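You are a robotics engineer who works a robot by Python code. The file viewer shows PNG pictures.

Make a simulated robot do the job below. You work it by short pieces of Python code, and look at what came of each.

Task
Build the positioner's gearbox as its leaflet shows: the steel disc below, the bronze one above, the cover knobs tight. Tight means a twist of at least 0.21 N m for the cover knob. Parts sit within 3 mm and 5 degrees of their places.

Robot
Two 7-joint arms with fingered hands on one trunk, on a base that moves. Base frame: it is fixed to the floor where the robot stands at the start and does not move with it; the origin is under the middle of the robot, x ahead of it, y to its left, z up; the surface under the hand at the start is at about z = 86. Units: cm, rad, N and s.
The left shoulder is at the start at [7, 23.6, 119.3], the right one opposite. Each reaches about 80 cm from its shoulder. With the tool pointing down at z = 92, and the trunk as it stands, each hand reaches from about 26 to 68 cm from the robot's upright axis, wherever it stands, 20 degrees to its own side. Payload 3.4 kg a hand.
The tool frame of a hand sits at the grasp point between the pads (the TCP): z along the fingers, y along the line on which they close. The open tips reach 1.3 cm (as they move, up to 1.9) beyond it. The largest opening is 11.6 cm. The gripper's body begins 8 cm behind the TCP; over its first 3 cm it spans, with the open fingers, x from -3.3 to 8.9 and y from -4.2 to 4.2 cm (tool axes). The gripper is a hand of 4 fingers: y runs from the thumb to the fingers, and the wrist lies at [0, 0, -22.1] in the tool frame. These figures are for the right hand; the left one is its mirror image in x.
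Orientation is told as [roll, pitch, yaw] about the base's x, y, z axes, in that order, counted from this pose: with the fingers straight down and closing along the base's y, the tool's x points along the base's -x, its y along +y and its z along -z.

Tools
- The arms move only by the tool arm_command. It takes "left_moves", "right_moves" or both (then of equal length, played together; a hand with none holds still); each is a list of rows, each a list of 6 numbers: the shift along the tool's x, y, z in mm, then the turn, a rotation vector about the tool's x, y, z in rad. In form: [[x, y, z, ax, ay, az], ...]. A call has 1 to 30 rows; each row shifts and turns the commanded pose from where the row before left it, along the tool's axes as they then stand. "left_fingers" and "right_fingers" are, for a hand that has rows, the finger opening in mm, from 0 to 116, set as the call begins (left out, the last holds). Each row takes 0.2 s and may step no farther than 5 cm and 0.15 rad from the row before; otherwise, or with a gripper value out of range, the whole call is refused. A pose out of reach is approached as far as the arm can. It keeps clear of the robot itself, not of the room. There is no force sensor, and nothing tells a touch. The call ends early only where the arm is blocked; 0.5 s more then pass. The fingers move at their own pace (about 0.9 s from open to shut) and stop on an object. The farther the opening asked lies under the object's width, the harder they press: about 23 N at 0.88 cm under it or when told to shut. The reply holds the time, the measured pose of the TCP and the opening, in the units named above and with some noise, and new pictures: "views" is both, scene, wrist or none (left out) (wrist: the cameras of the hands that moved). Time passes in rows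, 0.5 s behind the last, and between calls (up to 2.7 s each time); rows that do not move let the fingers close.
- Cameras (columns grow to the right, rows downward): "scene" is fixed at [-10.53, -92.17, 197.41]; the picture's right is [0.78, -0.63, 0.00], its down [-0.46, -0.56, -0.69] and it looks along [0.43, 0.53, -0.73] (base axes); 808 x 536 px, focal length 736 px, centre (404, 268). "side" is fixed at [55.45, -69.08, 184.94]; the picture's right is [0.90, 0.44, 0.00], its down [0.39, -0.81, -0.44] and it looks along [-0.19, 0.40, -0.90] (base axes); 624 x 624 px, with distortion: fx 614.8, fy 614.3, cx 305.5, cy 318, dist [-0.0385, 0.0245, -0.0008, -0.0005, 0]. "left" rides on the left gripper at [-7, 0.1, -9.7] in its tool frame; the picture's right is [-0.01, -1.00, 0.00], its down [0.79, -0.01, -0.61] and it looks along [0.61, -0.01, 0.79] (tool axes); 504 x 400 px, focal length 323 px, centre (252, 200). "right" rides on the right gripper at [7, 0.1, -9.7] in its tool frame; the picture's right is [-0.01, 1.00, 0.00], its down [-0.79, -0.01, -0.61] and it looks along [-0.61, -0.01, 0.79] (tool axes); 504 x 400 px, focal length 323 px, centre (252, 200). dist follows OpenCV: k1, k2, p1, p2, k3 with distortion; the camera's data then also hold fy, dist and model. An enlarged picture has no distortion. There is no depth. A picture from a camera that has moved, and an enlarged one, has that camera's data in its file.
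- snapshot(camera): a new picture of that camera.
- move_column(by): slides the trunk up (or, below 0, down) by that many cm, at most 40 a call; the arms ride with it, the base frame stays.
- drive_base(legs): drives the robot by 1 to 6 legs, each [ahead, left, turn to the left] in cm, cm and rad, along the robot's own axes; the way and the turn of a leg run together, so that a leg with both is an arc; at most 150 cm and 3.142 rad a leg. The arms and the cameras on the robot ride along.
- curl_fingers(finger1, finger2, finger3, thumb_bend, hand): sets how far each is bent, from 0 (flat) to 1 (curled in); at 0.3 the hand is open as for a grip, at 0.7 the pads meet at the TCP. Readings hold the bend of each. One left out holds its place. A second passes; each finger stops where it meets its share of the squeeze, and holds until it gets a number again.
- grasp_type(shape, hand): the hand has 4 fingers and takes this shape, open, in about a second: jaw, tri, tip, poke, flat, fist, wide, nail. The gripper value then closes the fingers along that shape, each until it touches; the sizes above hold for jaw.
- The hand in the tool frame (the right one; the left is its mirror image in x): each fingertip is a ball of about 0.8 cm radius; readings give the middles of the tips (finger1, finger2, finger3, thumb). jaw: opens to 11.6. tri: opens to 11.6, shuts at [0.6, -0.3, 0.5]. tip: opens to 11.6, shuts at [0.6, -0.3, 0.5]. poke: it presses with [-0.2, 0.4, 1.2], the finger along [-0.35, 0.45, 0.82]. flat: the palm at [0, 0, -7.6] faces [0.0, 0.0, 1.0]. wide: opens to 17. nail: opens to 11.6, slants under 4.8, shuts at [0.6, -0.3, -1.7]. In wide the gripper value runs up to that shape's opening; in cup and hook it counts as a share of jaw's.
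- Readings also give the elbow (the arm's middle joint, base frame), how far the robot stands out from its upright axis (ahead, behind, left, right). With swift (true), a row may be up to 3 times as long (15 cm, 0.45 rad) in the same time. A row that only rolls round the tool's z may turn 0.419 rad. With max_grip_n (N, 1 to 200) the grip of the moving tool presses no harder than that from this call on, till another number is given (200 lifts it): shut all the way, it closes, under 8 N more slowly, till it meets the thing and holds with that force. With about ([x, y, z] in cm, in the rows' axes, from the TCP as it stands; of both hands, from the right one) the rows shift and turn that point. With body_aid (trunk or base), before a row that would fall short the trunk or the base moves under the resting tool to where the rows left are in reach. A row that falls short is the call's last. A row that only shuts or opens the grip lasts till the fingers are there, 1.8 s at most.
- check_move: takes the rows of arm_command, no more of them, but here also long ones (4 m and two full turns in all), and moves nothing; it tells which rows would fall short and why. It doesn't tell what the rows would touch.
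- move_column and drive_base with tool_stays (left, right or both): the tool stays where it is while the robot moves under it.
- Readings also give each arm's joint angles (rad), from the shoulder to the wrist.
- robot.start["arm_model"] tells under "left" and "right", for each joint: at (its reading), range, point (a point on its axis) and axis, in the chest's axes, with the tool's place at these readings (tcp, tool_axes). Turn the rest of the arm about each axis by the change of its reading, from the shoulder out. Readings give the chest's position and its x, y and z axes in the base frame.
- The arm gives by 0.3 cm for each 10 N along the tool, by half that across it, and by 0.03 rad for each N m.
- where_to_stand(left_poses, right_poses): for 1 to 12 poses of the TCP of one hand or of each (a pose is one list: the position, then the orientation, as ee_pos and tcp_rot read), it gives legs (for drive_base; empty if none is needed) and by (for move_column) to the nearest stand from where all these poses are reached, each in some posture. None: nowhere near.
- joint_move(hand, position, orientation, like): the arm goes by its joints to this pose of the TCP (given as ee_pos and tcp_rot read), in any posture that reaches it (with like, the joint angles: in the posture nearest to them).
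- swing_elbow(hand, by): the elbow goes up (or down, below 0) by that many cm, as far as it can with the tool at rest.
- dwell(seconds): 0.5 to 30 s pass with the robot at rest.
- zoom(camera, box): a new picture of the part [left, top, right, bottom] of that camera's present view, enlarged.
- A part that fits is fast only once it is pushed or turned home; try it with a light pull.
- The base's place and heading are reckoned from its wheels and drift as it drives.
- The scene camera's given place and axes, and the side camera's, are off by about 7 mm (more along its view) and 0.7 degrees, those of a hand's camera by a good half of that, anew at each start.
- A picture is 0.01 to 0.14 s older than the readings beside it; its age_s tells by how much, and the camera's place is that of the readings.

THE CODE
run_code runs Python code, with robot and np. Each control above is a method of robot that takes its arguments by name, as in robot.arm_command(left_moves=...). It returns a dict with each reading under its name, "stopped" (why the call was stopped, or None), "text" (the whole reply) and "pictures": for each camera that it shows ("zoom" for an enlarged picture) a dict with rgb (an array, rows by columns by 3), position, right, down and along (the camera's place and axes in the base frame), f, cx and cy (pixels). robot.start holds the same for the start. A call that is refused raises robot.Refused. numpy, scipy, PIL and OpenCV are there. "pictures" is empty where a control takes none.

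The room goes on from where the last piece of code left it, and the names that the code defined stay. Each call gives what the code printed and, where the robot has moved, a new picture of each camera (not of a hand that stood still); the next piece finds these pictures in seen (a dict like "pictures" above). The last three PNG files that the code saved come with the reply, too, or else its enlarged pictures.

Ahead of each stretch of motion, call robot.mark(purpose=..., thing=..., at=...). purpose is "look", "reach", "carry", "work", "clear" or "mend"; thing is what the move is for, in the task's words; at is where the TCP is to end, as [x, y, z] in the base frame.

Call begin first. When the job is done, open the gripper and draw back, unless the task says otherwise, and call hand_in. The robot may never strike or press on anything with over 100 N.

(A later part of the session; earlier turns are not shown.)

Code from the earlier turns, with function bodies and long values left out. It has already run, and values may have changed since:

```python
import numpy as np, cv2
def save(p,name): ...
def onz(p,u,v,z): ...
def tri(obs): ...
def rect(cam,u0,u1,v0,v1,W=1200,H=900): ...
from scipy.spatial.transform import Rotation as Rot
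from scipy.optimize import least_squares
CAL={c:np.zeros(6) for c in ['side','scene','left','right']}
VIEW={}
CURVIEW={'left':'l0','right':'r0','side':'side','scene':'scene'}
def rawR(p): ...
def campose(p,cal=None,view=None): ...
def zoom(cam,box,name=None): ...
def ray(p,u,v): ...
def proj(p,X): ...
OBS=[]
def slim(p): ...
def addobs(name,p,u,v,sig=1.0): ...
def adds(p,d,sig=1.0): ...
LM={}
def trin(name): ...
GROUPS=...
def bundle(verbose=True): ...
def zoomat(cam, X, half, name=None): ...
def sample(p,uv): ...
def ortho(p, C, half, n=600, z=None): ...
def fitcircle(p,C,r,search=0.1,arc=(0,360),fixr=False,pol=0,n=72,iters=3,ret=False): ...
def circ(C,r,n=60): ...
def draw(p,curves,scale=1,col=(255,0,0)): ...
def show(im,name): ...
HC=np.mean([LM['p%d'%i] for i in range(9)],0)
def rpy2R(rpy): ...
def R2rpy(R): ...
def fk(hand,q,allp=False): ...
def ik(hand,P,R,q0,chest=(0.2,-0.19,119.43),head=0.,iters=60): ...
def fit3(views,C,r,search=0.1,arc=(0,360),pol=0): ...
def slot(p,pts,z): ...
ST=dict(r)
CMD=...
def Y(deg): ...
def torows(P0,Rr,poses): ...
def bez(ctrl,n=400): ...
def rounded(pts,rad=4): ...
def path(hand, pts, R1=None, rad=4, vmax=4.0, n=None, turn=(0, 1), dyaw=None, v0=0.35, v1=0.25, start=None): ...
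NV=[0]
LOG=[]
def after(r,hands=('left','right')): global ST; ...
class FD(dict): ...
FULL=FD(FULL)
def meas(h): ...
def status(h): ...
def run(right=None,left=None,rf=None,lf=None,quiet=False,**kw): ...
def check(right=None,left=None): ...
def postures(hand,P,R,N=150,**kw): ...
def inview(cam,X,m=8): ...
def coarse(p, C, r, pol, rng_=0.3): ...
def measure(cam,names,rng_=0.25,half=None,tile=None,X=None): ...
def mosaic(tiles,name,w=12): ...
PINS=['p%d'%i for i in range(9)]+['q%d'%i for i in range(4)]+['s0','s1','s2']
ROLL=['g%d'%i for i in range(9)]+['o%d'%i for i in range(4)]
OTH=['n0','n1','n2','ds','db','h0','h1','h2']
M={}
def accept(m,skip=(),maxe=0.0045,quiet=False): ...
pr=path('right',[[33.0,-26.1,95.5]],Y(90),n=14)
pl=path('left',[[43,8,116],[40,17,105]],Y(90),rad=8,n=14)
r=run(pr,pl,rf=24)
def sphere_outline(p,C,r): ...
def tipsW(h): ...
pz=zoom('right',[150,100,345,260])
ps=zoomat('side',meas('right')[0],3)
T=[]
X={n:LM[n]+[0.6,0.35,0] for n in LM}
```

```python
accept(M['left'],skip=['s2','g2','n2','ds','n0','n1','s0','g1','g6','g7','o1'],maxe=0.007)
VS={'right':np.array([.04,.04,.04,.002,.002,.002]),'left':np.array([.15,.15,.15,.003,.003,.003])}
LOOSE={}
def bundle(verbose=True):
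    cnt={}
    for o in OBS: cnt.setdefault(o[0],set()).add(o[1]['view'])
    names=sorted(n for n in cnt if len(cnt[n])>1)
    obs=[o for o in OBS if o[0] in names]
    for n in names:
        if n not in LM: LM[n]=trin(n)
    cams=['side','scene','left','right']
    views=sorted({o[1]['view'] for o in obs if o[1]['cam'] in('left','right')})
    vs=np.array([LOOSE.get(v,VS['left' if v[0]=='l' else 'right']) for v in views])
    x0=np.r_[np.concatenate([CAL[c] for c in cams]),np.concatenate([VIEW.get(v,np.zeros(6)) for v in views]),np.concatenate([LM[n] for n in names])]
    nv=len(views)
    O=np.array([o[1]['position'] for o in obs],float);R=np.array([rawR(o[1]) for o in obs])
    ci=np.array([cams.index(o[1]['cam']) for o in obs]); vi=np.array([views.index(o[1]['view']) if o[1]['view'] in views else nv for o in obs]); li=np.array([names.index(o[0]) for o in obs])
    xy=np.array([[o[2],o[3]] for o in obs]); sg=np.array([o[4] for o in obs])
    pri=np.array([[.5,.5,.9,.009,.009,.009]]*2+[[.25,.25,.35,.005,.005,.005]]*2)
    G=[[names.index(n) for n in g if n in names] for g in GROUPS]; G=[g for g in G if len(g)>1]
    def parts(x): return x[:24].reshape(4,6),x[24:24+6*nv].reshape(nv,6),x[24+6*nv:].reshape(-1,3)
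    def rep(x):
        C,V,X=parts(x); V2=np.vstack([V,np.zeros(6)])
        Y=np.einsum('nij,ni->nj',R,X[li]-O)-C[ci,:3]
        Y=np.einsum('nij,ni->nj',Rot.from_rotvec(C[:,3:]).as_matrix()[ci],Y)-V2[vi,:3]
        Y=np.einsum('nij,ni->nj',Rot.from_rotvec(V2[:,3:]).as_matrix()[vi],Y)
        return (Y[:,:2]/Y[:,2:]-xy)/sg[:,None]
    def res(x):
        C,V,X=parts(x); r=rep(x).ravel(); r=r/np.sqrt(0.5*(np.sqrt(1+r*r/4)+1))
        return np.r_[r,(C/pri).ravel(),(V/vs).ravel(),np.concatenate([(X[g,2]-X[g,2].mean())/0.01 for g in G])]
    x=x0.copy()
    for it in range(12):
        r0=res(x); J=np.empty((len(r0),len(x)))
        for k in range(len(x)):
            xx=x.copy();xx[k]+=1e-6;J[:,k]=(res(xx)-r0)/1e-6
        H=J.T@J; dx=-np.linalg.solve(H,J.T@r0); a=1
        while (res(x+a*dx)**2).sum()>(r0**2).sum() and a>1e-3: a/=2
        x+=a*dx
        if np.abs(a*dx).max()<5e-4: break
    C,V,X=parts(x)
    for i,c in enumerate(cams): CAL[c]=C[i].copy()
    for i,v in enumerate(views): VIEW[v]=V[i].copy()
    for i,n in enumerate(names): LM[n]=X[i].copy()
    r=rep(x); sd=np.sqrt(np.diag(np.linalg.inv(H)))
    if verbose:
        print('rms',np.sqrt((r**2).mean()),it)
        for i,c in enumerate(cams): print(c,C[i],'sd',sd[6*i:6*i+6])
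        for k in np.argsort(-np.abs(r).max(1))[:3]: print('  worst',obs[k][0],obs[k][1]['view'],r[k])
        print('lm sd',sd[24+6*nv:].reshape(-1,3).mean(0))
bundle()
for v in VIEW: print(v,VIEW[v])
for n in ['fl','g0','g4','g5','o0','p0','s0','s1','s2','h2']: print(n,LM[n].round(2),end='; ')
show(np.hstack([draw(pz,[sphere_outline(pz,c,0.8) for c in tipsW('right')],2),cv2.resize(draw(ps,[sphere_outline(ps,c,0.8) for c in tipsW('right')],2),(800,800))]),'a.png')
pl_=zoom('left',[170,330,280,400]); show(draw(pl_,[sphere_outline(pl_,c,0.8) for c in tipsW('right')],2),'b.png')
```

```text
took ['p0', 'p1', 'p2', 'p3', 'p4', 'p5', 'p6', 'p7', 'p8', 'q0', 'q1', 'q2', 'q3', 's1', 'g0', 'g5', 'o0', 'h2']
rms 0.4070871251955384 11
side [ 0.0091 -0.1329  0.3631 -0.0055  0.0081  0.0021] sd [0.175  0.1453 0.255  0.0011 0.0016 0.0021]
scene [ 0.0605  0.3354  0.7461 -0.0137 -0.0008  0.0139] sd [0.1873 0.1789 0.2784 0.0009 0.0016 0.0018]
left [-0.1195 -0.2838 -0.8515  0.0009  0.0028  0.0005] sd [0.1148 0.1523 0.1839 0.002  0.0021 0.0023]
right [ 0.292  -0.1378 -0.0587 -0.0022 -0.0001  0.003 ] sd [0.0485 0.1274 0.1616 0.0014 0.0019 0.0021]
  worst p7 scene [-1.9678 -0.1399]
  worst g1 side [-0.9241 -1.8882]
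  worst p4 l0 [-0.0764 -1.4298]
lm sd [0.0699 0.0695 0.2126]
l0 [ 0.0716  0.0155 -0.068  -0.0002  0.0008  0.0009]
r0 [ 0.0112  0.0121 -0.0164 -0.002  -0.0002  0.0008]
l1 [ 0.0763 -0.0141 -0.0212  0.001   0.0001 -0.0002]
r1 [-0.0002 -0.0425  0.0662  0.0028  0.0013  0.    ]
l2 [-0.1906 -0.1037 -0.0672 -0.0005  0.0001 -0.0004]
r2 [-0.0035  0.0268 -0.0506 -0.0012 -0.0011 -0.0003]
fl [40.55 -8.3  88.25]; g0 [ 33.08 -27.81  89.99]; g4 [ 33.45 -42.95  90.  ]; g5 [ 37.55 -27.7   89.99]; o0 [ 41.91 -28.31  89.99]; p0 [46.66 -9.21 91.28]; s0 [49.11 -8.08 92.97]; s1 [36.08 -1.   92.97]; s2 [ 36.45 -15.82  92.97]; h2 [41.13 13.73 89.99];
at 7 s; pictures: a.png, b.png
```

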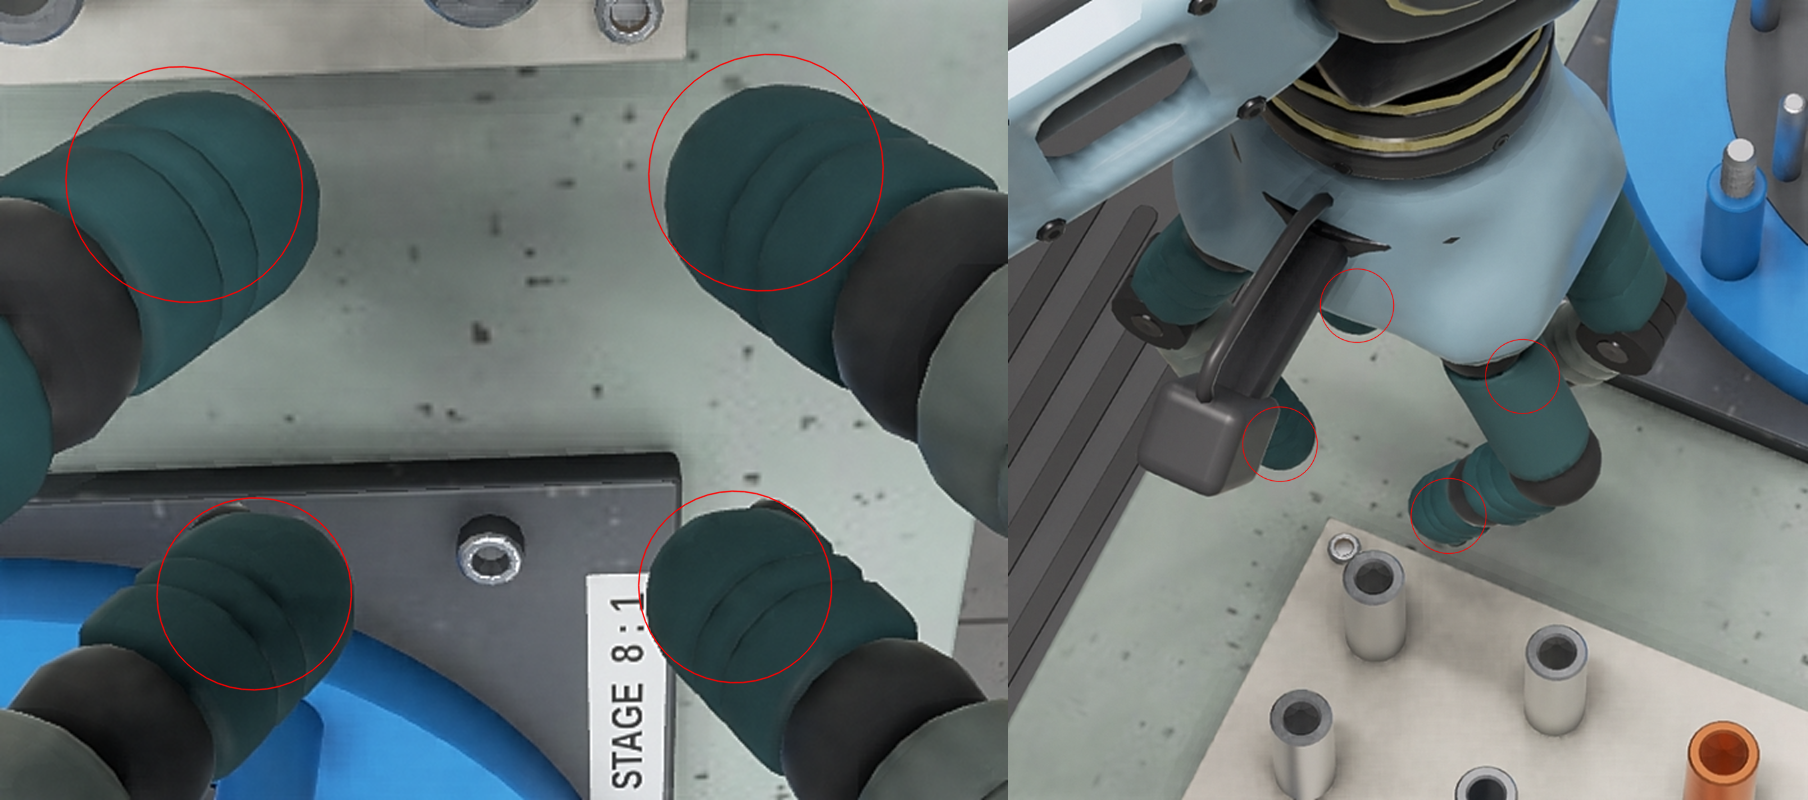

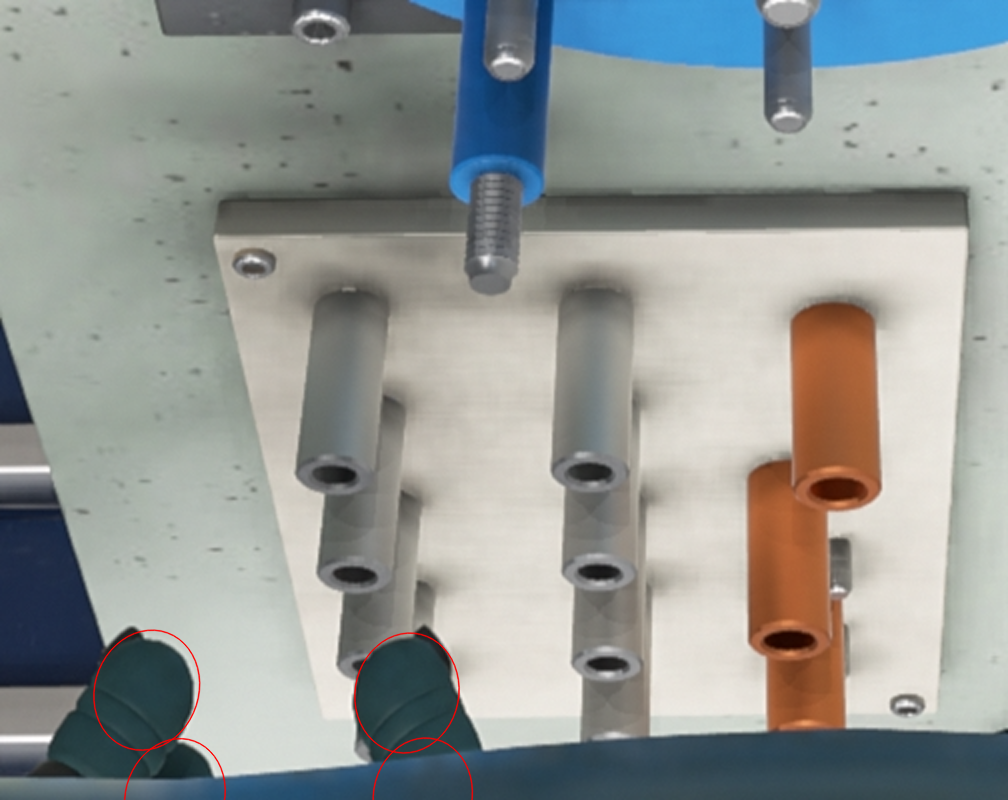

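```python
TIPOBS=[]
tw=tipsW('right')
for c,(du,dv) in zip(tw,[(17,22),(9,10),(2,8),(17,17)]):
    u,v=proj(pz,c)+np.array([du,dv])/2
    Yc=(c-np.array(pz['position']))@rawR(pz)
    TIPOBS.append(('right',Yc,(u-pz['cx'])/pz['f'],(v-pz['cy'])/pz['f'],0.03/Yc[2],0.06/Yc[2]))
def tipres(C):
    out=[]
    for cam,Yc,x,y,sx,sy in TIPOBS:
        c=C[['side','scene','left','right'].index(cam)]; Yy=(Yc-c[:3])@Rot.from_rotvec(c[3:]).as_matrix()
        out+=[(Yy[0]/Yy[2]-x)/sx,(Yy[1]/Yy[2]-y)/sy]
    return np.array(out)
def bundle(verbose=True):
    cnt={}
    for o in OBS: cnt.setdefault(o[0],set()).add(o[1]['view'])
    names=sorted(n for n in cnt if len(cnt[n])>1)
    obs=[o for o in OBS if o[0] in names]
    for n in names:
        if n not in LM: LM[n]=trin(n)
    cams=['side','scene','left','right']
    views=sorted({o[1]['view'] for o in obs if o[1]['cam'] in('left','right')})
    vs=np.array([LOOSE.get(v,VS['left' if v[0]=='l' else 'right']) for v in views])
    x0=np.r_[np.concatenate([CAL[c] for c in cams]),np.concatenate([VIEW.get(v,np.zeros(6)) for v in views]),np.concatenate([LM[n] for n in names])]
    nv=len(views)
    O=np.array([o[1]['position'] for o in obs],float);R=np.array([rawR(o[1]) for o in obs])
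    ci=np.array([cams.index(o[1]['cam']) for o in obs]); vi=np.array([views.index(o[1]['view']) if o[1]['view'] in views else nv for o in obs]); li=np.array([names.index(o[0]) for o in obs])
    xy=np.array([[o[2],o[3]] for o in obs]); sg=np.array([o[4] for o in obs])
    pri=np.array([[.5,.5,.9,.009,.009,.009]]*2+[[.25,.25,.35,.005,.005,.005]]*2)
    G=[[names.index(n) for n in g if n in names] for g in GROUPS]; G=[g for g in G if len(g)>1]
    def parts(x): return x[:24].reshape(4,6),x[24:24+6*nv].reshape(nv,6),x[24+6*nv:].reshape(-1,3)
    def rep(x):
        C,V,X=parts(x); V2=np.vstack([V,np.zeros(6)])
        Y=np.einsum('nij,ni->nj',R,X[li]-O)-C[ci,:3]
        Y=np.einsum('nij,ni->nj',Rot.from_rotvec(C[:,3:]).as_matrix()[ci],Y)-V2[vi,:3]
        Y=np.einsum('nij,ni->nj',Rot.from_rotvec(V2[:,3:]).as_matrix()[vi],Y)
        return (Y[:,:2]/Y[:,2:]-xy)/sg[:,None]
    def res(x):
        C,V,X=parts(x); r=rep(x).ravel(); r=r/np.sqrt(0.5*(np.sqrt(1+r*r/4)+1))
        return np.r_[r,(C/pri).ravel(),(V/vs).ravel(),np.concatenate([(X[g,2]-X[g,2].mean())/0.01 for g in G]),tipres(C)]
    x=x0.copy()
    for it in range(15):
        r0=res(x); J=np.empty((len(r0),len(x)))
        for k in range(len(x)):
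            xx=x.copy();xx[k]+=1e-7;J[:,k]=(res(xx)-r0)/1e-7
        H=J.T@J; dx=-np.linalg.solve(H,J.T@r0); a=1
        while (res(x+a*dx)**2).sum()>(r0**2).sum() and a>1e-3: a/=2
        x+=a*dx
        if np.abs(a*dx).max()<5e-4: break
    C,V,X=parts(x)
    for i,c in enumerate(cams): CAL[c]=C[i].copy()
    for i,v in enumerate(views): VIEW[v]=V[i].copy()
    for i,n in enumerate(names): LM[n]=X[i].copy()
    r=rep(x); sd=np.sqrt(np.diag(np.linalg.inv(H)))
    if verbose:
        print('rms',np.sqrt((r**2).mean()),it,'tips',tipres(C).round(1))
        for i,c in enumerate(cams): print(c,C[i],'sd',sd[6*i:6*i+6])
        for k in np.argsort(-np.abs(r).max(1))[:3]: print('  worst',obs[k][0],obs[k][1]['view'],r[k])
        print('lm sd',sd[24+6*nv:].reshape(-1,3).mean(0))
bundle()
for v in VIEW: print(v,VIEW[v])
ANG={**{'p%d'%i:-10+40*i for i in range(9)},**{'q%d'%i:90*i for i in range(4)},**{'s%d'%i:120*i for i in range(3)}}
def fithousing():
    global HP,PIN,HC,HZ
    def model(x): return {n:np.array([x[0]+x[3+'pqs'.index(n[0])]*np.cos(np.radians(a)+x[2]),x[1]+x[3+'pqs'.index(n[0])]*np.sin(np.radians(a)+x[2])]) for n,a in ANG.items()}
    s=least_squares(lambda x:np.concatenate([(model(x)[n]-LM[n][:2])*(2 if n[0]=='s' else 1) for n in ANG]),[40.4,-8.4,0.03,6.2,3.4,8.6])
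    HP=s.x; HZ=LM['p0'][2]; HC=np.r_[HP[:2],HZ]
    PIN={n:np.r_[v,LM[n][2]] for n,v in model(HP).items()}
    print('housing',HP,np.degrees(HP[2]),'z',HZ,LM['s0'][2],LM['fl'],'res',np.abs(s.fun).max())
fithousing()
for n in ROLL: print(n,LM[n].round(2),end='; ')
def YT(yaw,tilt=0):  # tilt>0 raises the idle (tool -x) pair
    return Y(yaw)@Rot.from_euler('y',-np.radians(tilt)).as_matrix()
print(YT(0,20)@np.array([-3.8,0,0]))
def fingerpts(w_act,w_idle):
    pts=[];rad=[]
    for x,w in((1.88,w_act),(-1.9,w_idle)):
        for sg in(1,-1):
            c=np.array([x,sg*(w/2+0.8),0.5]); d=np.array([0,sg*np.sin(0.68),-np.cos(0.68)])
            for t,rr in[(0,.82),(.5,.86),(1,.9),(1.5,.92),(2,.92),(2.7,.95),(3.4,1.0),(4.2,1.05)]: pts.append(c+d*t);rad.append(rr)
            pts.append(c+[0,sg*0.2,0.65]);rad.append(0.3)
    return np.array(pts),np.array(rad)
PINCH=np.array([1.88,-0.04,0.5])
def clearance(Pp,R,obst,ws):
    ob=np.array(obst); best=9
    for wa,wi in ws:
        pts,rad=fingerpts(wa,wi); W=Pp+(pts-PINCH)@R.T
        dr=np.maximum(0,np.linalg.norm(W[:,None,:2]-ob[None,:,:2],axis=2)-ob[None,:,3]); dz=np.maximum(0,W[:,None,2]-ob[None,:,2])
        best=min(best,(np.hypot(dr,dz)-rad[:,None]).min())
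    return best
def hobst(placed,but):
    o=[[*HC[:2],HZ+1.45,0.8]]
    for n,p in PIN.items():
        if n==but: continue
        if n[0]=='s': o+=[[*p[:2],HZ,0.7],[*p[:2],p[2],0.4]]
        else: o.append([*p[:2],HZ,{'p':(.3,.7),'q':(.4,.8)}[n[0]][n in placed]])
    return o
def robst(left,but): return [[*LM[n],0.7 if n[0]=='g' else 0.8] for n in left if n!=but]+[[0,0,0,1]]
def spans(ok,ys):
    out=[];s=None
    for y,o in zip(ys,list(ok)):
        if o and s is None: s=y
        if not o and s is not None: out.append((int(s),int(y-5)));s=None
    if s is not None: out.append((int(s),int(ys[-1])))
    return out
ys=np.arange(-20,300,5); GD=0.6
for tilt in [0,25]:
    print('tilt',tilt)
    for n in PINS[:13]:
        placed=PINS[:9] if n[0]=='p' else PINS[:13]; w=1.4 if n[0]=='p' else 1.6
        print(n,spans([clearance(PIN[n]-[0,0,GD],YT(y,tilt),hobst(placed,n),[(w,w-.4),(w+.6,w+.6)])>0.25 for y in ys],ys),'bare',spans([clearance(PIN[n]-[0,0,GD],YT(y,tilt),hobst([] if n[0]=='p' else PINS[:9],n),[(w,w-.4),(w+.6,w+.6)])>0.25 for y in ys],ys))
```

```text
rms 0.41104287231411707 2 tips [-1.  -1.1  0.2  0.4  1.4  0.6 -1.9 -0.5]
side [ 0.0092 -0.084   0.2191 -0.0059  0.0081  0.0013] sd [0.1701 0.1168 0.1908 0.0011 0.0016 0.002 ]
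scene [ 0.1276  0.4119  0.5514 -0.0135 -0.0009  0.0131] sd [0.1811 0.1248 0.2356 0.0009 0.0015 0.0017]
left [-0.1274 -0.3319 -0.8568  0.001   0.0032  0.0001] sd [0.1124 0.1115 0.1215 0.002  0.0021 0.0023]
right [ 0.1961 -0.1995 -0.0372 -0.0025  0.0004  0.0024] sd [0.0269 0.034  0.0594 0.0014 0.0019 0.002 ]
  worst p7 scene [-1.9716 -0.1433]
  worst g1 side [-1.0196 -1.8676]
  worst p4 l0 [-0.0742 -1.4174]
lm sd [0.0641 0.0635 0.0839]
l0 [ 0.069   0.0162 -0.0748 -0.0001  0.0009  0.0008]
r0 [ 0.013   0.0226 -0.0154 -0.0026 -0.      0.0009]
l1 [ 0.0737 -0.0116 -0.028   0.0011  0.0002 -0.0003]
r1 [ 0.0235 -0.016   0.0904  0.0026  0.0016  0.0002]
l2 [-0.188  -0.1243 -0.0546 -0.0006  0.0001 -0.0005]
r2 [ 0.0419  0.0052 -0.0642 -0.0008  0.0001  0.0004]
housing [40.5712 -8.309   0.0262  6.1765  3.3864  8.5744] 1.5013053128099603 z 91.1874233509581 92.88246371071708 [40.5703 -8.3136 88.1518] res 0.015945863037728714
g0 [ 33.1  -27.87  89.9 ]; g1 [ 33.2  -31.67  89.89]; g2 [ 33.29 -35.45  89.9 ]; g3 [ 33.39 -39.24  89.9 ]; g4 [ 33.48 -43.03  89.9 ]; g5 [ 37.58 -27.75  89.9 ]; g6 [ 37.68 -31.54  89.9 ]; g7 [ 37.78 -35.34  89.9 ]; g8 [ 37.87 -39.13  89.9 ]; o0 [ 41.95 -28.36  89.9 ]; o1 [ 41.24 -34.32  89.9 ]; o2 [ 41.68 -38.67  89.9 ]; o3 [ 41.81 -42.82  89.9 ]; [3.5708 0.     1.2997]
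tilt 0
p0 [] bare [(-20, -20), (160, 160)]
p1 [(70, 80)] bare [(20, 25), (70, 85)]
p2 [(20, 35), (70, 75)] bare [(15, 105)]
p3 [] bare [(100, 100)]
p4 [(190, 190)] bare [(140, 145), (190, 190)]
p5 [(150, 155), (190, 195)] bare [(20, 20), (150, 225)]
p6 [] bare [(220, 220)]
p7 [] bare [(260, 265)]
p8 [(260, 275)] bare [(-20, -15), (255, 295)]
q0 [] bare []
q1 [] bare []
q2 [] bare []
q3 [] bare []
tilt 25
p0 [(170, 175), (185, 185)] bare [(170, 175), (185, 200)]
p1 [(90, 95)] bare [(30, 30), (90, 95), (235, 240)]
p2 [(10, 45), (100, 100), (175, 185)] bare [(10, 60), (70, 70), (90, 100), (170, 190), (230, 235), (270, 280)]
p3 [(-5, 0)] bare [(-10, 0)]
p4 [(255, 260)] bare [(-5, 0), (150, 150), (250, 260)]
p5 [(5, 25), (75, 85), (160, 165), (220, 250)] bare [(-10, -5), (5, 35), (70, 85), (160, 180), (190, 190), (210, 250)]
p6 [(65, 65)] bare [(65, 80)]
p7 [] bare [(115, 120), (270, 270)]
p8 [(-20, 10), (205, 205), (250, 255), (275, 285)] bare [(-20, 10), (110, 115), (155, 160), (205, 210), (250, 255), (275, 295)]
q0 [] bare []
q1 [] bare []
q2 [] bare []
q3 [(265, 280)] bare [(265, 280)]
at 7 s; pictures: none, as the robot has not moved
```

```python
GD=0.45
def minh(n,R,placed,mar=0.2):
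    w=1.4 if n[0]=='p' else 1.6; ob=hobst(placed,n)
    for h in np.arange(0,2.6,0.1):
        if clearance(PIN[n]+[0,0,h-GD],R,ob,[(w,w-.4),(w+.5,w+.5)])>mar: return h
    return 2.6
ys=np.arange(0,200,10)
for tilt in [0,25]:
    print('tilt',tilt,' '.join('%3d'%y for y in ys))
    for n in PINS[:13]:
        placed=PINS[:9] if n[0]=='p' else PINS[:13]
        print(n,'    ',' '.join('%3d'%round(10*minh(n,YT(y,tilt),placed)) for y in ys))
order=['g0','g5','g1','g6','g2','g7','g3','g8','g4','o0','o1','o2','o3']
for order in [order,ROLL]:
  for tilt in [0,25]:
    print('rack tilt',tilt)
    left=list(order)
    for n in order:
        w=1.4 if n[0]=='g' else 1.6
        print(n,'    ',' '.join('%3d'%round(10*clearance(LM[n]-[0,0,GD],YT(y,tilt),robst(left,n),[(w,w-.4),(w+.7,w+.7)])) for y in ys)); left.remove(n)
```

```text
tilt 0   0  10  20  30  40  50  60  70  80  90 100 110 120 130 140 150 160 170 180 190
p0       26  26  11  12  26  26  15  17  17  25  26  26  26  26  25  11   0  11  13  10
p1       26  16   0   2   9  10   7   0   0   6  15  16  16  16  13  16  16  16  18   8
p2       16   8   0   0   0   0   0   0   0   1   0   0   5   8  15  17  17  16  13  16
p3       13  16  17  26  26  26  26  26  26   9   0  10  26  26  11  12  26  26  15  17
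p4       17  16  16  22  26  26  26  26  26  26  26  26  26  16   0   2   9  10   8   0
p5       12  12   0  10  17  17  17  16  13  16  17  17  16   9   4   0   0   0   0   0
p6       26  26  25  15  16  16  16  14  17  16  16  16  13  16  16  26  26  26  26  26
p7       17  16  13  16  17  17  18  11  10   2  10  11  17  17  17  22  26  26  26  26
p8        5   6  15  17  17  16  13  16  17  17  18  14  16  17  17  16  17  17  17  17
q0       14  13  26  26  26  18  16  23  26  26  26  24  19  21  26  26  26  26  26  26
q1       26  26  23  18  15  13  15  16  16  14  19  18  15  12  14  16  23  26  26  26
q2       26  26  26  26  26  24  16  22  25  26  26  23  18  15  17  17  16  13  14  14
q3       26  26  24  19  21  26  26  26  26  26  26  26  26  26  24  16  22  25  26  26
tilt 25   0  10  20  30  40  50  60  70  80  90 100 110 120 130 140 150 160 170 180 190
p0       14  14  10  12  14  14  12  12  12  25  26  26  26  26  26  22  12   0   0   0
p1       11   6   2   1   3  10  13  12   6   0   0   0   0   4   5   4   0   1   3   2
p2        0   0   0   0   0   0   2   1   3   2   0   4   7   9   9   8   0   0   0   0
p3        0   4  22  26  26  26  26  26  26   9   7  12  14  14  10  12  14  14  12   7
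p4        2   1   3   9  15  17  17  12   0  14  17  17  11   6   2   1   3  10  13  12
p5        0   0   0   0   2   1   0   0   0   2  10  11  11  10   7   2   0   0   2   1
p6       26  26  26  22  12   0   0   0   2   1   0   0   0   4  22  26  26  26  26  26
p7       13  14  12   0   0   1   3   2  10  13  13   8   2   1   3   9  15  17  17  12
p8        0   0   0   0   0   0   0   0   0   1   3   2   0   0   0   0   2   1   0   0
q0        0   0   0  10  10  15  21  24  26  26  26  24   5  11  14  14  14  14  12  14
q1       26  26  25  22  17  14  12   0   0   0   0   0   9  12  15  21  24  26  26  26
q2       12  14  14  14  14  12   6  21  25  26  26  25  22  17  13   0   0   0   0   0
q3       26  26  24  12  11  14  14  14  14  12  14  14  14  14  12  11  21  25  26  26
rack tilt 0
g0       -2  -6  -9  -9  -8  -3   4   7   4   3   4   6  10  14  10   6   2  -1  -2  -2
g5       -7  -9  -9  -9  -4   3   6   3   2   2   5   8  12  13  10   5   2  -1  -2  -2
g1       -2  -6  -9  -9  -8  -3   4   7   4   3   4   6  10  14   9   5   2  -1  -2  -2
g6       -9  -7  -3   0   2  -2  -5  -6  -4   2   9  11   9   9  10   5   2  -1  -2  -2
g2       -2  -6  -9  -9  -8  -3   4   7   5   3   4   6  10  14  10   5   2  -1  -2  -2
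g7       -9  -7  -6  -9  -9  -9  -4   1   1  -2  -4  -4  -2   0   4   5   2  -1  -2  -2
g3       -2  -6  -9  -9  -8  -3   4   7   5   3   4   6  10  14  10   5   2  -1  -2  -2
g8       -7  -6  -9  -9  -9  -6   0   2  -1  -2  -2  -1   2   6  10  13  10   4   0  -2
g4       30  28  24  21  20  20  23  28  28  31  32  35  39  40  44  49  55  61  67  66
o0       14  16  20  24  29  34  38  42  45  44  41  37  32  27  22  18  15  13  13  16
o1        1   1   3   6  10  14  19  23  26  29  29  27  23  19  15  10   6   3   1   1
o2        0   0   2   6  10  14  18  22  25  28  26  23  20  16  11   7   3   0  -1   0
o3       90  90  90  90  90  90  90  90  90  90  90  90  90  90  90  90  90  90  90  90
rack tilt 25
g0       -1  -2  -2   0   3   6  11  10   6   4   2   3   5   8   5   1  -2  -3  -2   0
g5       -1  -2  -2   0   4   8   9   5   2   1   1   4   7  10   5   1  -2  -3  -3   0
g1       -1  -3  -2   0   3   6  11  10   6   4   2   3   5   8   5   1  -2  -3  -3   0
g6       -1  -2  -2   0   4   3   2   2   4   8  12  12  11   8   5   1  -2  -3  -3   0
g2       -1  -2  -2   0   3   6  11  10   7   4   2   3   5   8   5   1  -2  -3  -3   0
g7       -1  -2  -2   0   3   3   4   6   4   0  -3  -5  -4  -2   0   1  -2  -3  -3   0
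g3       -1  -2  -2   0   3   6  11  10   7   4   2   3   5   8   5   1  -2  -3  -3   0
g8        3   4   3   3   3   3   6   6   2  -1  -2  -3  -1   1   5  10  11  12  11   8
g4       36  34  31  30  31  32  34  37  37  32  29  28  29  33  36  38  42  48  55  60
o0       12  11  13  16  21  27  32  38  42  41  36  30  25  19  15  12  11  12  15  19
o1        2   0   0   2   5   9  14  18  23  27  28  24  19  15  10   6   2   0  -1   1
o2        0  -2  -1   1   5  10  14  18  23  27  24  20  16  11   7   2  -1  -2  -2   1
o3       90  90  90  90  90  90  90  90  90  90  90  90  90  90  90  90  90  90  90  90
rack tilt 0
g0       -2  -6  -9  -9  -8  -3   4   7   4   3   4   6  10  14  10   6   2  -1  -2  -2
g1       -2  -6  -9  -9  -8  -3   2  -1  -1   3   4   6  10  14   9   5   2  -1  -2  -2
g2       -2  -6  -9  -9  -8  -3   2  -1  -1   3   4   6  10  14  10   5   2  -1  -2  -2
g3       -2  -6  -9  -9  -8  -3   2  -1  -1   3   4   6  10  14  10   5   2  -1  -2  -2
g4        0  -2   1   5   9   6   2  -1  -1   3   8  15  15  14  15  17  21  25  30  35
g5       -7  -9  -9  -9  -4   3   6   3   2   2   5   8  12  14  10   5   2  -1  -2  -2
g6       -9  -7  -3   0   2  -2  -5  -6  -4   2   9  11   9   9  10   5   2  -1  -2  -2
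g7       -9  -7  -6  -9  -9  -9  -4   1   1  -2  -4  -4  -2   0   4   5   2  -1  -2  -2
g8       -7  -6  -9  -9  -9  -6   0   2  -1  -2  -2  -1   2   6  10  13  15  19  23  19
o0       14  16  20  24  29  34  38  42  45  44  41  37  32  27  22  18  15  13  13  16
o1        1   1   3   6  10  14  19  23  26  29  29  27  23  19  15  10   6   3   1   1
o2        0   0   2   6  10  14  18  22  25  28  26  23  20  16  11   7   3   0  -1   0
o3       90  90  90  90  90  90  90  90  90  90  90  90  90  90  90  90  90  90  90  90
rack tilt 25
g0       -1  -2  -2   0   3   6  11  10   6   4   2   3   5   8   5   1  -2  -3  -2   0
g1       -1  -3  -2   0   3   6  10   8   6   4   2   3   5   8   5   1  -2  -3  -3   0
g2       -1  -2  -2   0   3   6  10   8   7   4   2   3   5   8   5   1  -2  -3  -3   0
g3       -1  -2  -2   0   3   6  10   8   7   4   2   3   5   8   5   1  -2  -3  -3   0
g4       11   8   9  12  15  13  10   8  10  14  17  21  18  14  12  12  14  17  22  28
g5       -1  -2  -2   0   4   8   9   5   2   1   1   4   7  10   5   1  -2  -3  -3   0
g6       -1  -2  -2   0   4   3   2   2   4   8  12  15  11   8   5   1  -2  -3  -3   0
g7       -1  -2  -2   0   3   3   4   6   4   0  -3  -5  -4  -2   0   1  -2  -3  -3   0
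g8        3   4   3   3   3   3   6   6   2  -1  -2  -3  -1   1   5  10  11  12  15  13
o0       12  11  13  16  21  27  32  38  42  41  36  30  25  19  15  12  11  12  15  19
o1        2   0   0   2   5   9  14  18  23  27  28  24  19  15  10   6   2   0  -1   1
o2        0  -2  -1   1   5  10  14  18  23  27  24  20  16  11   7   2  -1  -2  -2   1
o3       90  90  90  90  90  90  90  90  90  90  90  90  90  90  90  90  90  90  90  90
at 7 s; pictures: none, as the robot has not moved
```

```python
TILT=27
def tcp(Pp,R,off=None): return np.array(Pp,float)-R@(PINCH if off is None else off)
def pinch(h='right',off=None): return CMD[h][0]+CMD[h][1]@(PINCH if off is None else off)
def ppath(pts,R1,off=None,hand='right',**kw):
    off=PINCH if off is None else off
    ps=path(hand,pts,R1,start=(pinch(hand,off),CMD[hand][1]),**kw)
    return [(P-R@off,R) for P,R in ps]
PLAN=[('g0',65,'p8',65),('g5',55,'p7',45),('g1',65,'p6',65),('g6',110,'p1',105),('g2',65,'p5',65),('g7',70,'p4',80),('g3',60,'p2',40),('g8',155,'p0',180),('g4',20,'p3',-3)]
left_=list(ROLL);placed=[]
for g,y0,p,y1 in PLAN:
    c=clearance(LM[g]-[0,0,GD],YT(y0,TILT),robst(left_,g),[(1.4,1.0),(2.1,2.1)]); left_.remove(g)
    cs={dy:round(clearance(PIN[p]-[0,0,GD],YT(y1+dy,TILT),hobst(placed,p),[(1.4,1.0),(1.9,1.9)]),2) for dy in(-20,-10,-5,0,5,10,20)}; placed.append(p)
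    R0_,R1_=YT(y0,TILT),YT(y1,TILT)
    ps=[(tcp(LM[g]+[0,0,4],YT(90,TILT)),YT(90,TILT)),(tcp(LM[g]+[0,0,2],R0_),R0_),(tcp(LM[g],R0_),R0_),(tcp(LM[g]+[0,0,6],R0_),R0_),(tcp(PIN[p]+[0,0,5],R1_),R1_),(tcp(PIN[p]-[0,0,GD],R1_),R1_)]
    print(g,round(c,2),p,{k:float(v) for k,v in cs.items()},check(ps).split('\n')[0][:200])
```

```text
g0 1.15 p8 {-20: 0.42, -10: 0.25, -5: 0.23, 0: 0.26, 5: 0.32, 10: 0.43, 20: 0.39} every row is in reach
g5 1.0 p7 {-20: 0.11, -10: 0.39, -5: 0.39, 0: 0.39, 5: 0.39, 10: 0.32, 20: 0.36} every row is in reach
g1 1.13 p6 {-20: 0.2, -10: 0.4, -5: 0.44, 0: 0.37, 5: 0.24, 10: 0.15, 20: 0.1} every row is in reach
g6 1.14 p1 {-20: 0.12, -10: 0.29, -5: 0.2, 0: 0.19, 5: 0.26, 10: 0.37, 20: 0.03} every row is in reach
g2 1.15 p5 {-20: 0.09, -10: 0.21, -5: 0.31, 0: 0.42, 5: 0.58, 10: 0.66, 20: 0.38} every row is in reach
g7 0.65 p4 {-20: -0.33, -10: 0.07, -5: 0.27, 0: 0.23, 5: 0.05, 10: -0.18, 20: -0.45} every row is in reach
g3 1.15 p2 {-20: 0.85, -10: 0.9, -5: 0.71, 0: 0.53, 5: 0.37, 10: 0.24, 20: 0.1} every row is in reach
g8 1.09 p0 {-20: 0.02, -10: 0.37, -5: 0.5, 0: 0.48, 5: 0.37, 10: 0.24, 20: 0.1} every row is in reach
g4 3.19 p3 {-20: 0.25, -10: 0.39, -5: 0.44, 0: 0.49, 5: 0.31, 10: 0.12, 20: -0.24} right hand would fall short: row 5, 6 (row 5: joint 2, 4 at its end (1 is at the shoulder); short by 31.9 cm and 0.314 rad; another posture of the arm reaches the last pose; with body_aid the robot lo
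at 7 s; pictures: scene, side
```

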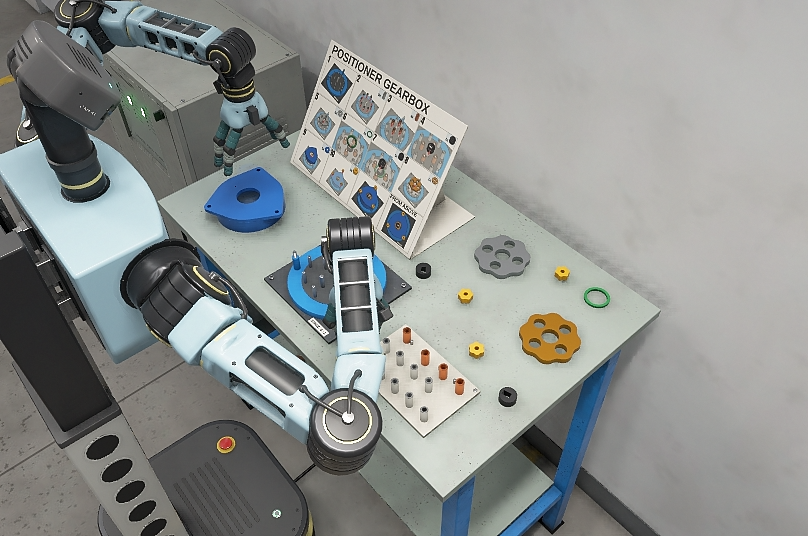

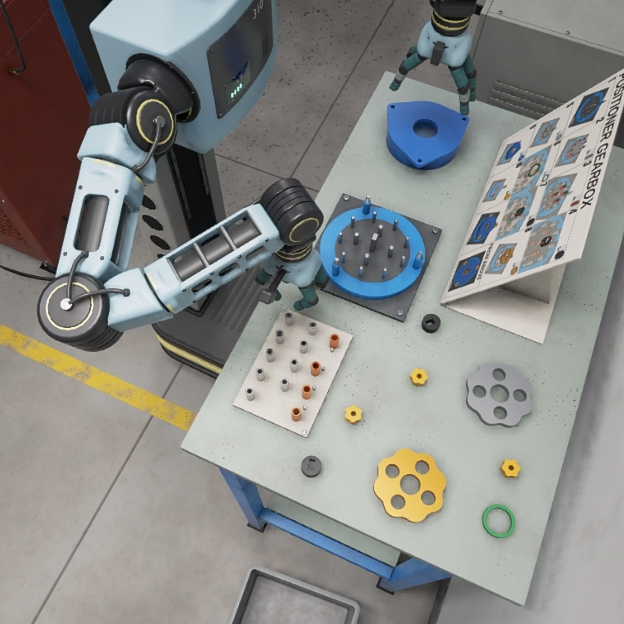

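```python
R=YT(72,TILT); tg=LM['g0']+[0,0,1.6]
robot.mark(purpose='reach',thing='grey roller',at=tcp(LM['g0']-[0,0,GD],R).tolist())
r=run(ppath([tg],R,n=5),rf=22)
T=[]
M['right']=measure('right',ROLL+PINS,tile=T,rng_=0.35)
print({n:(round(float(v[2]),3),round(v[3],3),(v[1]-LM[n])[:2].round(2).tolist()) for n,v in M['right'].items()})
mosaic(T,'b.png',13)
```

```text
right t 8.5 pos [ 33.44 -26.46  92.89] rpy [0.001, -0.471, 1.261] err [-0.07  0.02  0.09] [0.    0.001 0.005] w 2.16 stop None
   tips [[1.92, 1.93, 0.43], [-1.91, 1.91, 0.52], [-1.83, -1.88, 0.56], [1.94, -1.91, 0.47]] q [0.361, 1.866, -0.73, 2.372, -1.25, 0.771, 0.742] chest [0.26, -0.15, 119.25]
{'g0': (0.455, 0.002, [0.07, -0.05]), 'g5': (0.456, 0.002, [0.1, -0.05]), 'g6': (0.456, 0.001, [0.09, -0.06]), 'o0': (0.557, 0.001, [0.11, -0.05]), 'p0': (0.197, 0.004, [-0.02, 0.35]), 'p1': (0.183, 0.006, [-0.0, -0.12]), 'p2': (0.184, 0.002, [0.4, 0.05]), 'p3': (0.214, 0.005, [0.01, -0.15]), 'p4': (0.186, 0.004, [0.03, -0.19]), 'p5': (0.237, 0.005, [0.12, 0.15]), 'p6': (0.217, 0.004, [0.01, -0.16]), 'p7': (0.219, 0.006, [0.1, -0.38]), 'p8': (0.205, 0.006, [-0.14, -0.26]), 'q0': (0.317, 0.004, [0.01, -0.17]), 'q1': (0.305, 0.004, [0.02, -0.12]), 'q2': (0.342, 0.005, [0.06, -0.13]), 'q3': (0.304, 0.003, [0.01, -0.2]), 's0': (0.243, 0.005, [0.08, -0.36]), 's1': (0.298, 0.002, [0.18, 0.3]), 's2': (0.3, 0.002, [0.15, 0.08])}
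at 9 s; pictures: scene, right, side, b.png
```

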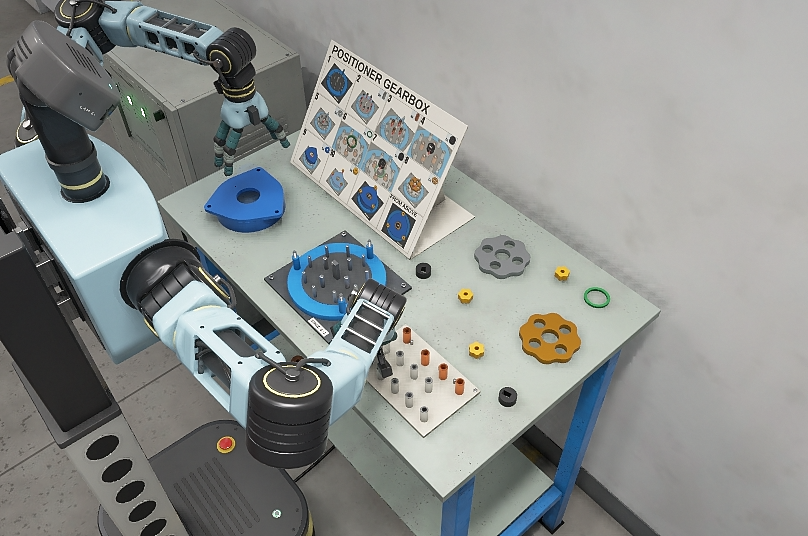

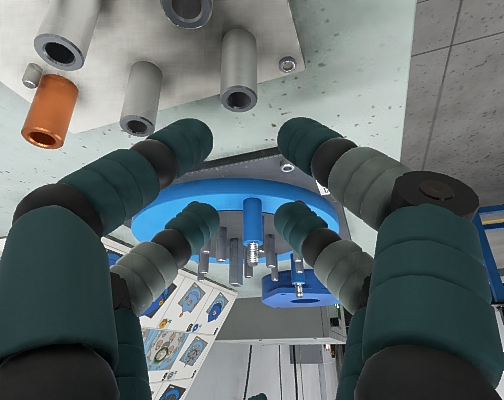

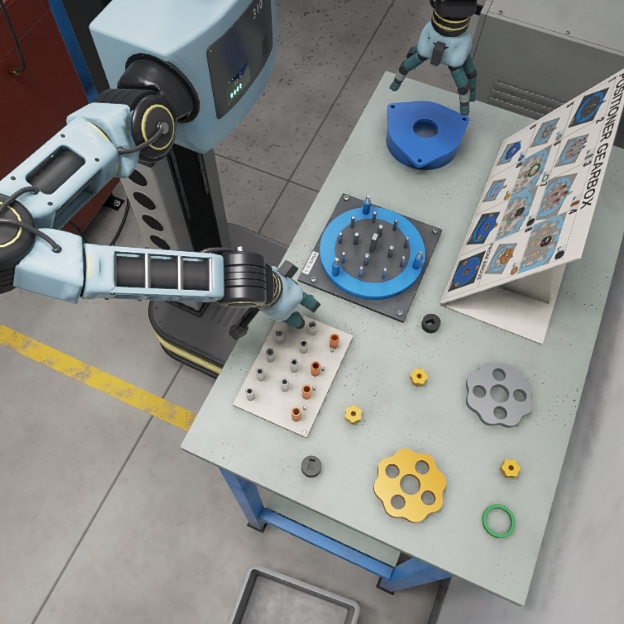

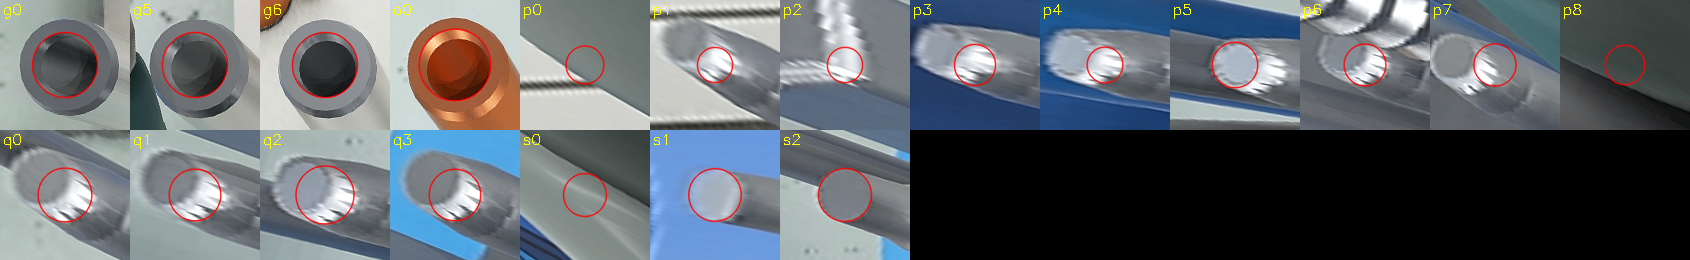

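```python
LOG0=[{k:v for k,v in robot.start.items()}]+LOG
for h in ['right','left']:
  for i in range(len(LOG0)):
    ps=[o[1] for o in OBS if o[1]['view']==h[0]+str(i)] or ([FULL[h]] if i==NV[0] else [])
    if not ps: continue
    P,Rm=np.array(LOG0[i][h+'_ee_pos']),rpy2R(LOG0[i][h+'_tcp_rot'])
    print(h,i,Rm.T@(ps[0]['position']-P),Rot.from_matrix(Rm.T@rawR(ps[0])).as_rotvec())
print(seen['right']['position'],FULL['right']['position'],seen['right']['along'],FULL['right']['along'])
```

```text
right 0 [ 7.1097 -0.0003 -9.7129] [-0.5084 -0.5114  1.5173]
right 1 [ 7.0498  0.0898 -9.8329] [-0.5108 -0.5134  1.5186]
right 2 [ 6.7897  0.0498 -9.6931] [-0.5105 -0.513   1.5184]
right 3 [ 6.8166  0.1262 -9.8114] [-0.507  -0.5121  1.5191]
left 0 [-6.9     0.2791 -9.5495] [-0.5081  0.5157 -1.5187]
left 1 [-6.9004  0.2591 -9.5564] [-0.5091  0.515  -1.519 ]
left 2 [-6.8316  0.068  -9.7877] [-0.5079  0.512  -1.5174]
left 3 [-6.8413  0.0547 -9.8277] [-0.5073  0.5116 -1.5177]
[ 30.12 -36.45  98.54] [ 30.12 -36.45  98.54] [ 0.2794  0.8562 -0.4347] [ 0.2794  0.8562 -0.4347]
at 9 s; pictures: none, as the robot has not moved
```

```python
MOUNT={'right':(np.array([7,0.1,-9.7]),Rot.from_rotvec([-0.5092,-0.5125,1.5184]).as_matrix()),'left':(np.array([-7,0.1,-9.7]),Rot.from_rotvec([-0.508,0.5136,-1.518]).as_matrix())}
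def viewtool(view):
    h='left' if view[0]=='l' else 'right'; i=int(view[1:]); L=robot.start if i==0 else LOG[i-1]
    return h,np.array(L[h+'_ee_pos']),rpy2R(L[h+'_tcp_rot'])
def refit(p):
    if p['cam'] not in MOUNT or p.get('fixed'): return p
    h,P,Rm=viewtool(p['view']); Rp=rawR(p)@MOUNT[h][1].T
    Rt=Rm@Rot.from_rotvec(0.3*Rot.from_matrix(Rm.T@Rp).as_rotvec()).as_matrix()
    Rc=Rt@MOUNT[h][1]; p['pos_given']=p['position']; p['position']=P+Rt@MOUNT[h][0]; p['right'],p['down'],p['along']=Rc.T; p['fixed']=True
    return p
def zoom(cam,box,name=None):
    z=robot.zoom(camera=cam,box=[float(b) for b in box]); p=z['pictures']['zoom']; p['cam']=cam; p['view']=CURVIEW[cam]
    if name: save(p,name)
    return refit(p)
class FD(dict):
    def __missing__(s,c):
        p=robot.snapshot(camera=c)['pictures'][c]; p['cam']=c; p['view']=CURVIEW[c]; s[c]=refit(p); return p
FULL=FD({k:refit(v) for k,v in FULL.items()})
accept(M['right'],skip=[n for n in PINS if n not in('s2',)])
for o in OBS: refit(o[1])
tips2=np.array(LOG[1+1]['right_fingertips']); print(tips2)
TIPOBS[:]=[(t[0],(c-MOUNT['right'][0])@MOUNT['right'][1])+t[2:] for t,c in zip(TIPOBS,tips2)]
VIEW.clear(); bundle()
for v in VIEW: print(v,VIEW[v])
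fithousing(); print(LM['g0'])
```

```text
took ['g0', 'g5', 'g6', 'o0', 's2']
[[ 1.92  1.93  0.43]
 [-1.91  1.91  0.52]
 [-1.83 -1.88  0.56]
 [ 1.94 -1.91  0.47]]
rms 0.40468834201737514 8 tips [-1.6  0.1 -3.3  2.4  4.1  0.7  1.3 -0.7]
side [ 0.2422  0.0932  0.7052 -0.0052  0.007  -0.0004] sd [0.1631 0.1124 0.1822 0.0011 0.0015 0.0019]
scene [ 0.4633  0.4402  1.1916 -0.0138 -0.003   0.0121] sd [0.1707 0.1225 0.2235 0.0009 0.0014 0.0016]
left [-0.1868 -0.3355 -0.525   0.0014  0.0043 -0.0016] sd [0.1095 0.1053 0.1185 0.002  0.0021 0.0022]
right [ 0.1643 -0.0947  0.1937 -0.0019  0.0017  0.0006] sd [0.0252 0.0323 0.0497 0.0013 0.0018 0.0018]
  worst p7 scene [-1.946  -0.1041]
  worst g1 side [-0.8866 -1.6774]
  worst p4 l0 [-0.0659 -1.4419]
lm sd [0.0573 0.059  0.0648]
l0 [ 0.0198 -0.0687 -0.0253  0.0002  0.0014  0.0003]
l1 [ 0.0247 -0.1249  0.0218  0.0007  0.0004 -0.0011]
l2 [-0.1111  0.0726 -0.093  -0.0004 -0.0002  0.0002]
r0 [ 0.0049 -0.0248 -0.013   0.0003 -0.0008 -0.0003]
r1 [ 0.0419 -0.0413 -0.0102  0.0019  0.0018  0.0009]
r2 [-0.0606 -0.0039 -0.0222 -0.0013 -0.0023 -0.0003]
r3 [-0.0071 -0.0001 -0.0273  0.0011  0.0005 -0.0004]
housing [40.6389 -8.3633  0.0282  6.155   3.3741  8.5436] 1.6168766093324103 z 91.06504988597102 92.75678681773452 [40.6381 -8.3667 88.0406] res 0.013868736306358542
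[ 33.2285 -27.8659  89.7807]
at 9 s; pictures: none, as the robot has not moved
```

```python
tips2=np.array(LOG[1]['right_fingertips']); print(tips2)
TIPOBS[:]=[(t[0],(c-MOUNT['right'][0])@MOUNT['right'][1])+t[2:] for t,c in zip(TIPOBS,tips2)]
bundle()
for v in VIEW: print(v,VIEW[v])
fithousing(); print(LM['g0'])
def truepose(h):
    p=FULL[h]; o,R=campose(p); o0,R0_=campose(p,view={}); D=R@R0_.T
    Rm=rawR(p)@MOUNT[h][1].T; P=np.array(p['position'])-Rm@MOUNT[h][0]
    return o+D@(P-o0),D@Rm
def tipsT(h):
    P,R=truepose(h); return P+np.array(ST[h+'_fingertips'])@R.T
pz=zoom('right',[150,20,345,260])
pl_=zoomat('left',pinch(),3)
def cyl(C,r,L,p):
    o,_=campose(p); h=(o-C)*[1,1,0]; h/=np.linalg.norm(h); s=np.cross([0,0,1],h)
    return [circ(C,r),circ(C-[0,0,L],r),np.array([C+s*r,C+s*r-[0,0,L]]),np.array([C-s*r,C-s*r-[0,0,L]])]
show(np.hstack([draw(q,[sphere_outline(q,c,0.8) for c in tipsT('right')]+cyl(LM['g0']-[0,0,.05],0.7,2.9,q),2) for q in(pz,pl_)]),'a.png')
P,R=truepose('right'); print('true pinch',P+R@PINCH,'cmd',pinch())
```

```text
[[ 1.89  1.95  0.51]
 [-1.91  2.    0.56]
 [-1.89 -2.01  0.51]
 [ 1.86 -2.06  0.49]]
rms 0.4023885974694149 2 tips [-0.9 -0.4  0.   0.8  2.   0.9 -0.9 -0.1]
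side [ 0.2239  0.0678  0.3602 -0.0054  0.0069 -0.0007] sd [0.1635 0.1126 0.1824 0.0011 0.0015 0.0019]
scene [ 0.4967  0.3709  0.8057 -0.0137 -0.0029  0.0117] sd [0.1711 0.1228 0.2237 0.0009 0.0014 0.0016]
left [-0.1817 -0.2555 -0.686   0.0014  0.0045 -0.0018] sd [0.1095 0.1054 0.1185 0.002  0.0021 0.0022]
right [ 0.126  -0.0384  0.0195 -0.002   0.0018  0.0001] sd [0.0256 0.0328 0.0497 0.0013 0.0018 0.0018]
  worst p7 scene [-1.9473 -0.0991]
  worst g1 side [-0.8707 -1.7849]
  worst p4 l0 [-0.0699 -1.4278]
lm sd [0.0574 0.059  0.065 ]
l0 [ 0.027  -0.0561 -0.041   0.0001  0.0014  0.0003]
l1 [ 0.0343 -0.1072  0.0055  0.0007  0.0004 -0.0012]
l2 [-0.126   0.071  -0.0906 -0.0003 -0.0002  0.0002]
r0 [-0.0104 -0.0131 -0.0202 -0.0003 -0.0014 -0.0003]
r1 [ 0.022  -0.0249  0.0212  0.0013  0.0014  0.0009]
r2 [-0.0305 -0.0211 -0.0214 -0.001  -0.0015  0.0003]
r3 [ 0.0135  0.0275  0.0105  0.0007  0.0009 -0.0002]
housing [40.6409 -8.3899  0.0285  6.1666  3.3805  8.5596] 1.6338366239224975 z 91.192654705494 92.88903279757248 [40.6404 -8.3935 88.1625] res 0.013909758763489322
[ 33.2227 -27.9312  89.9045]
true pinch [ 33.0189 -27.829   91.6057] cmd [ 33.1019 -27.8659  91.5028]
at 9 s; pictures: none, as the robot has not moved
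```

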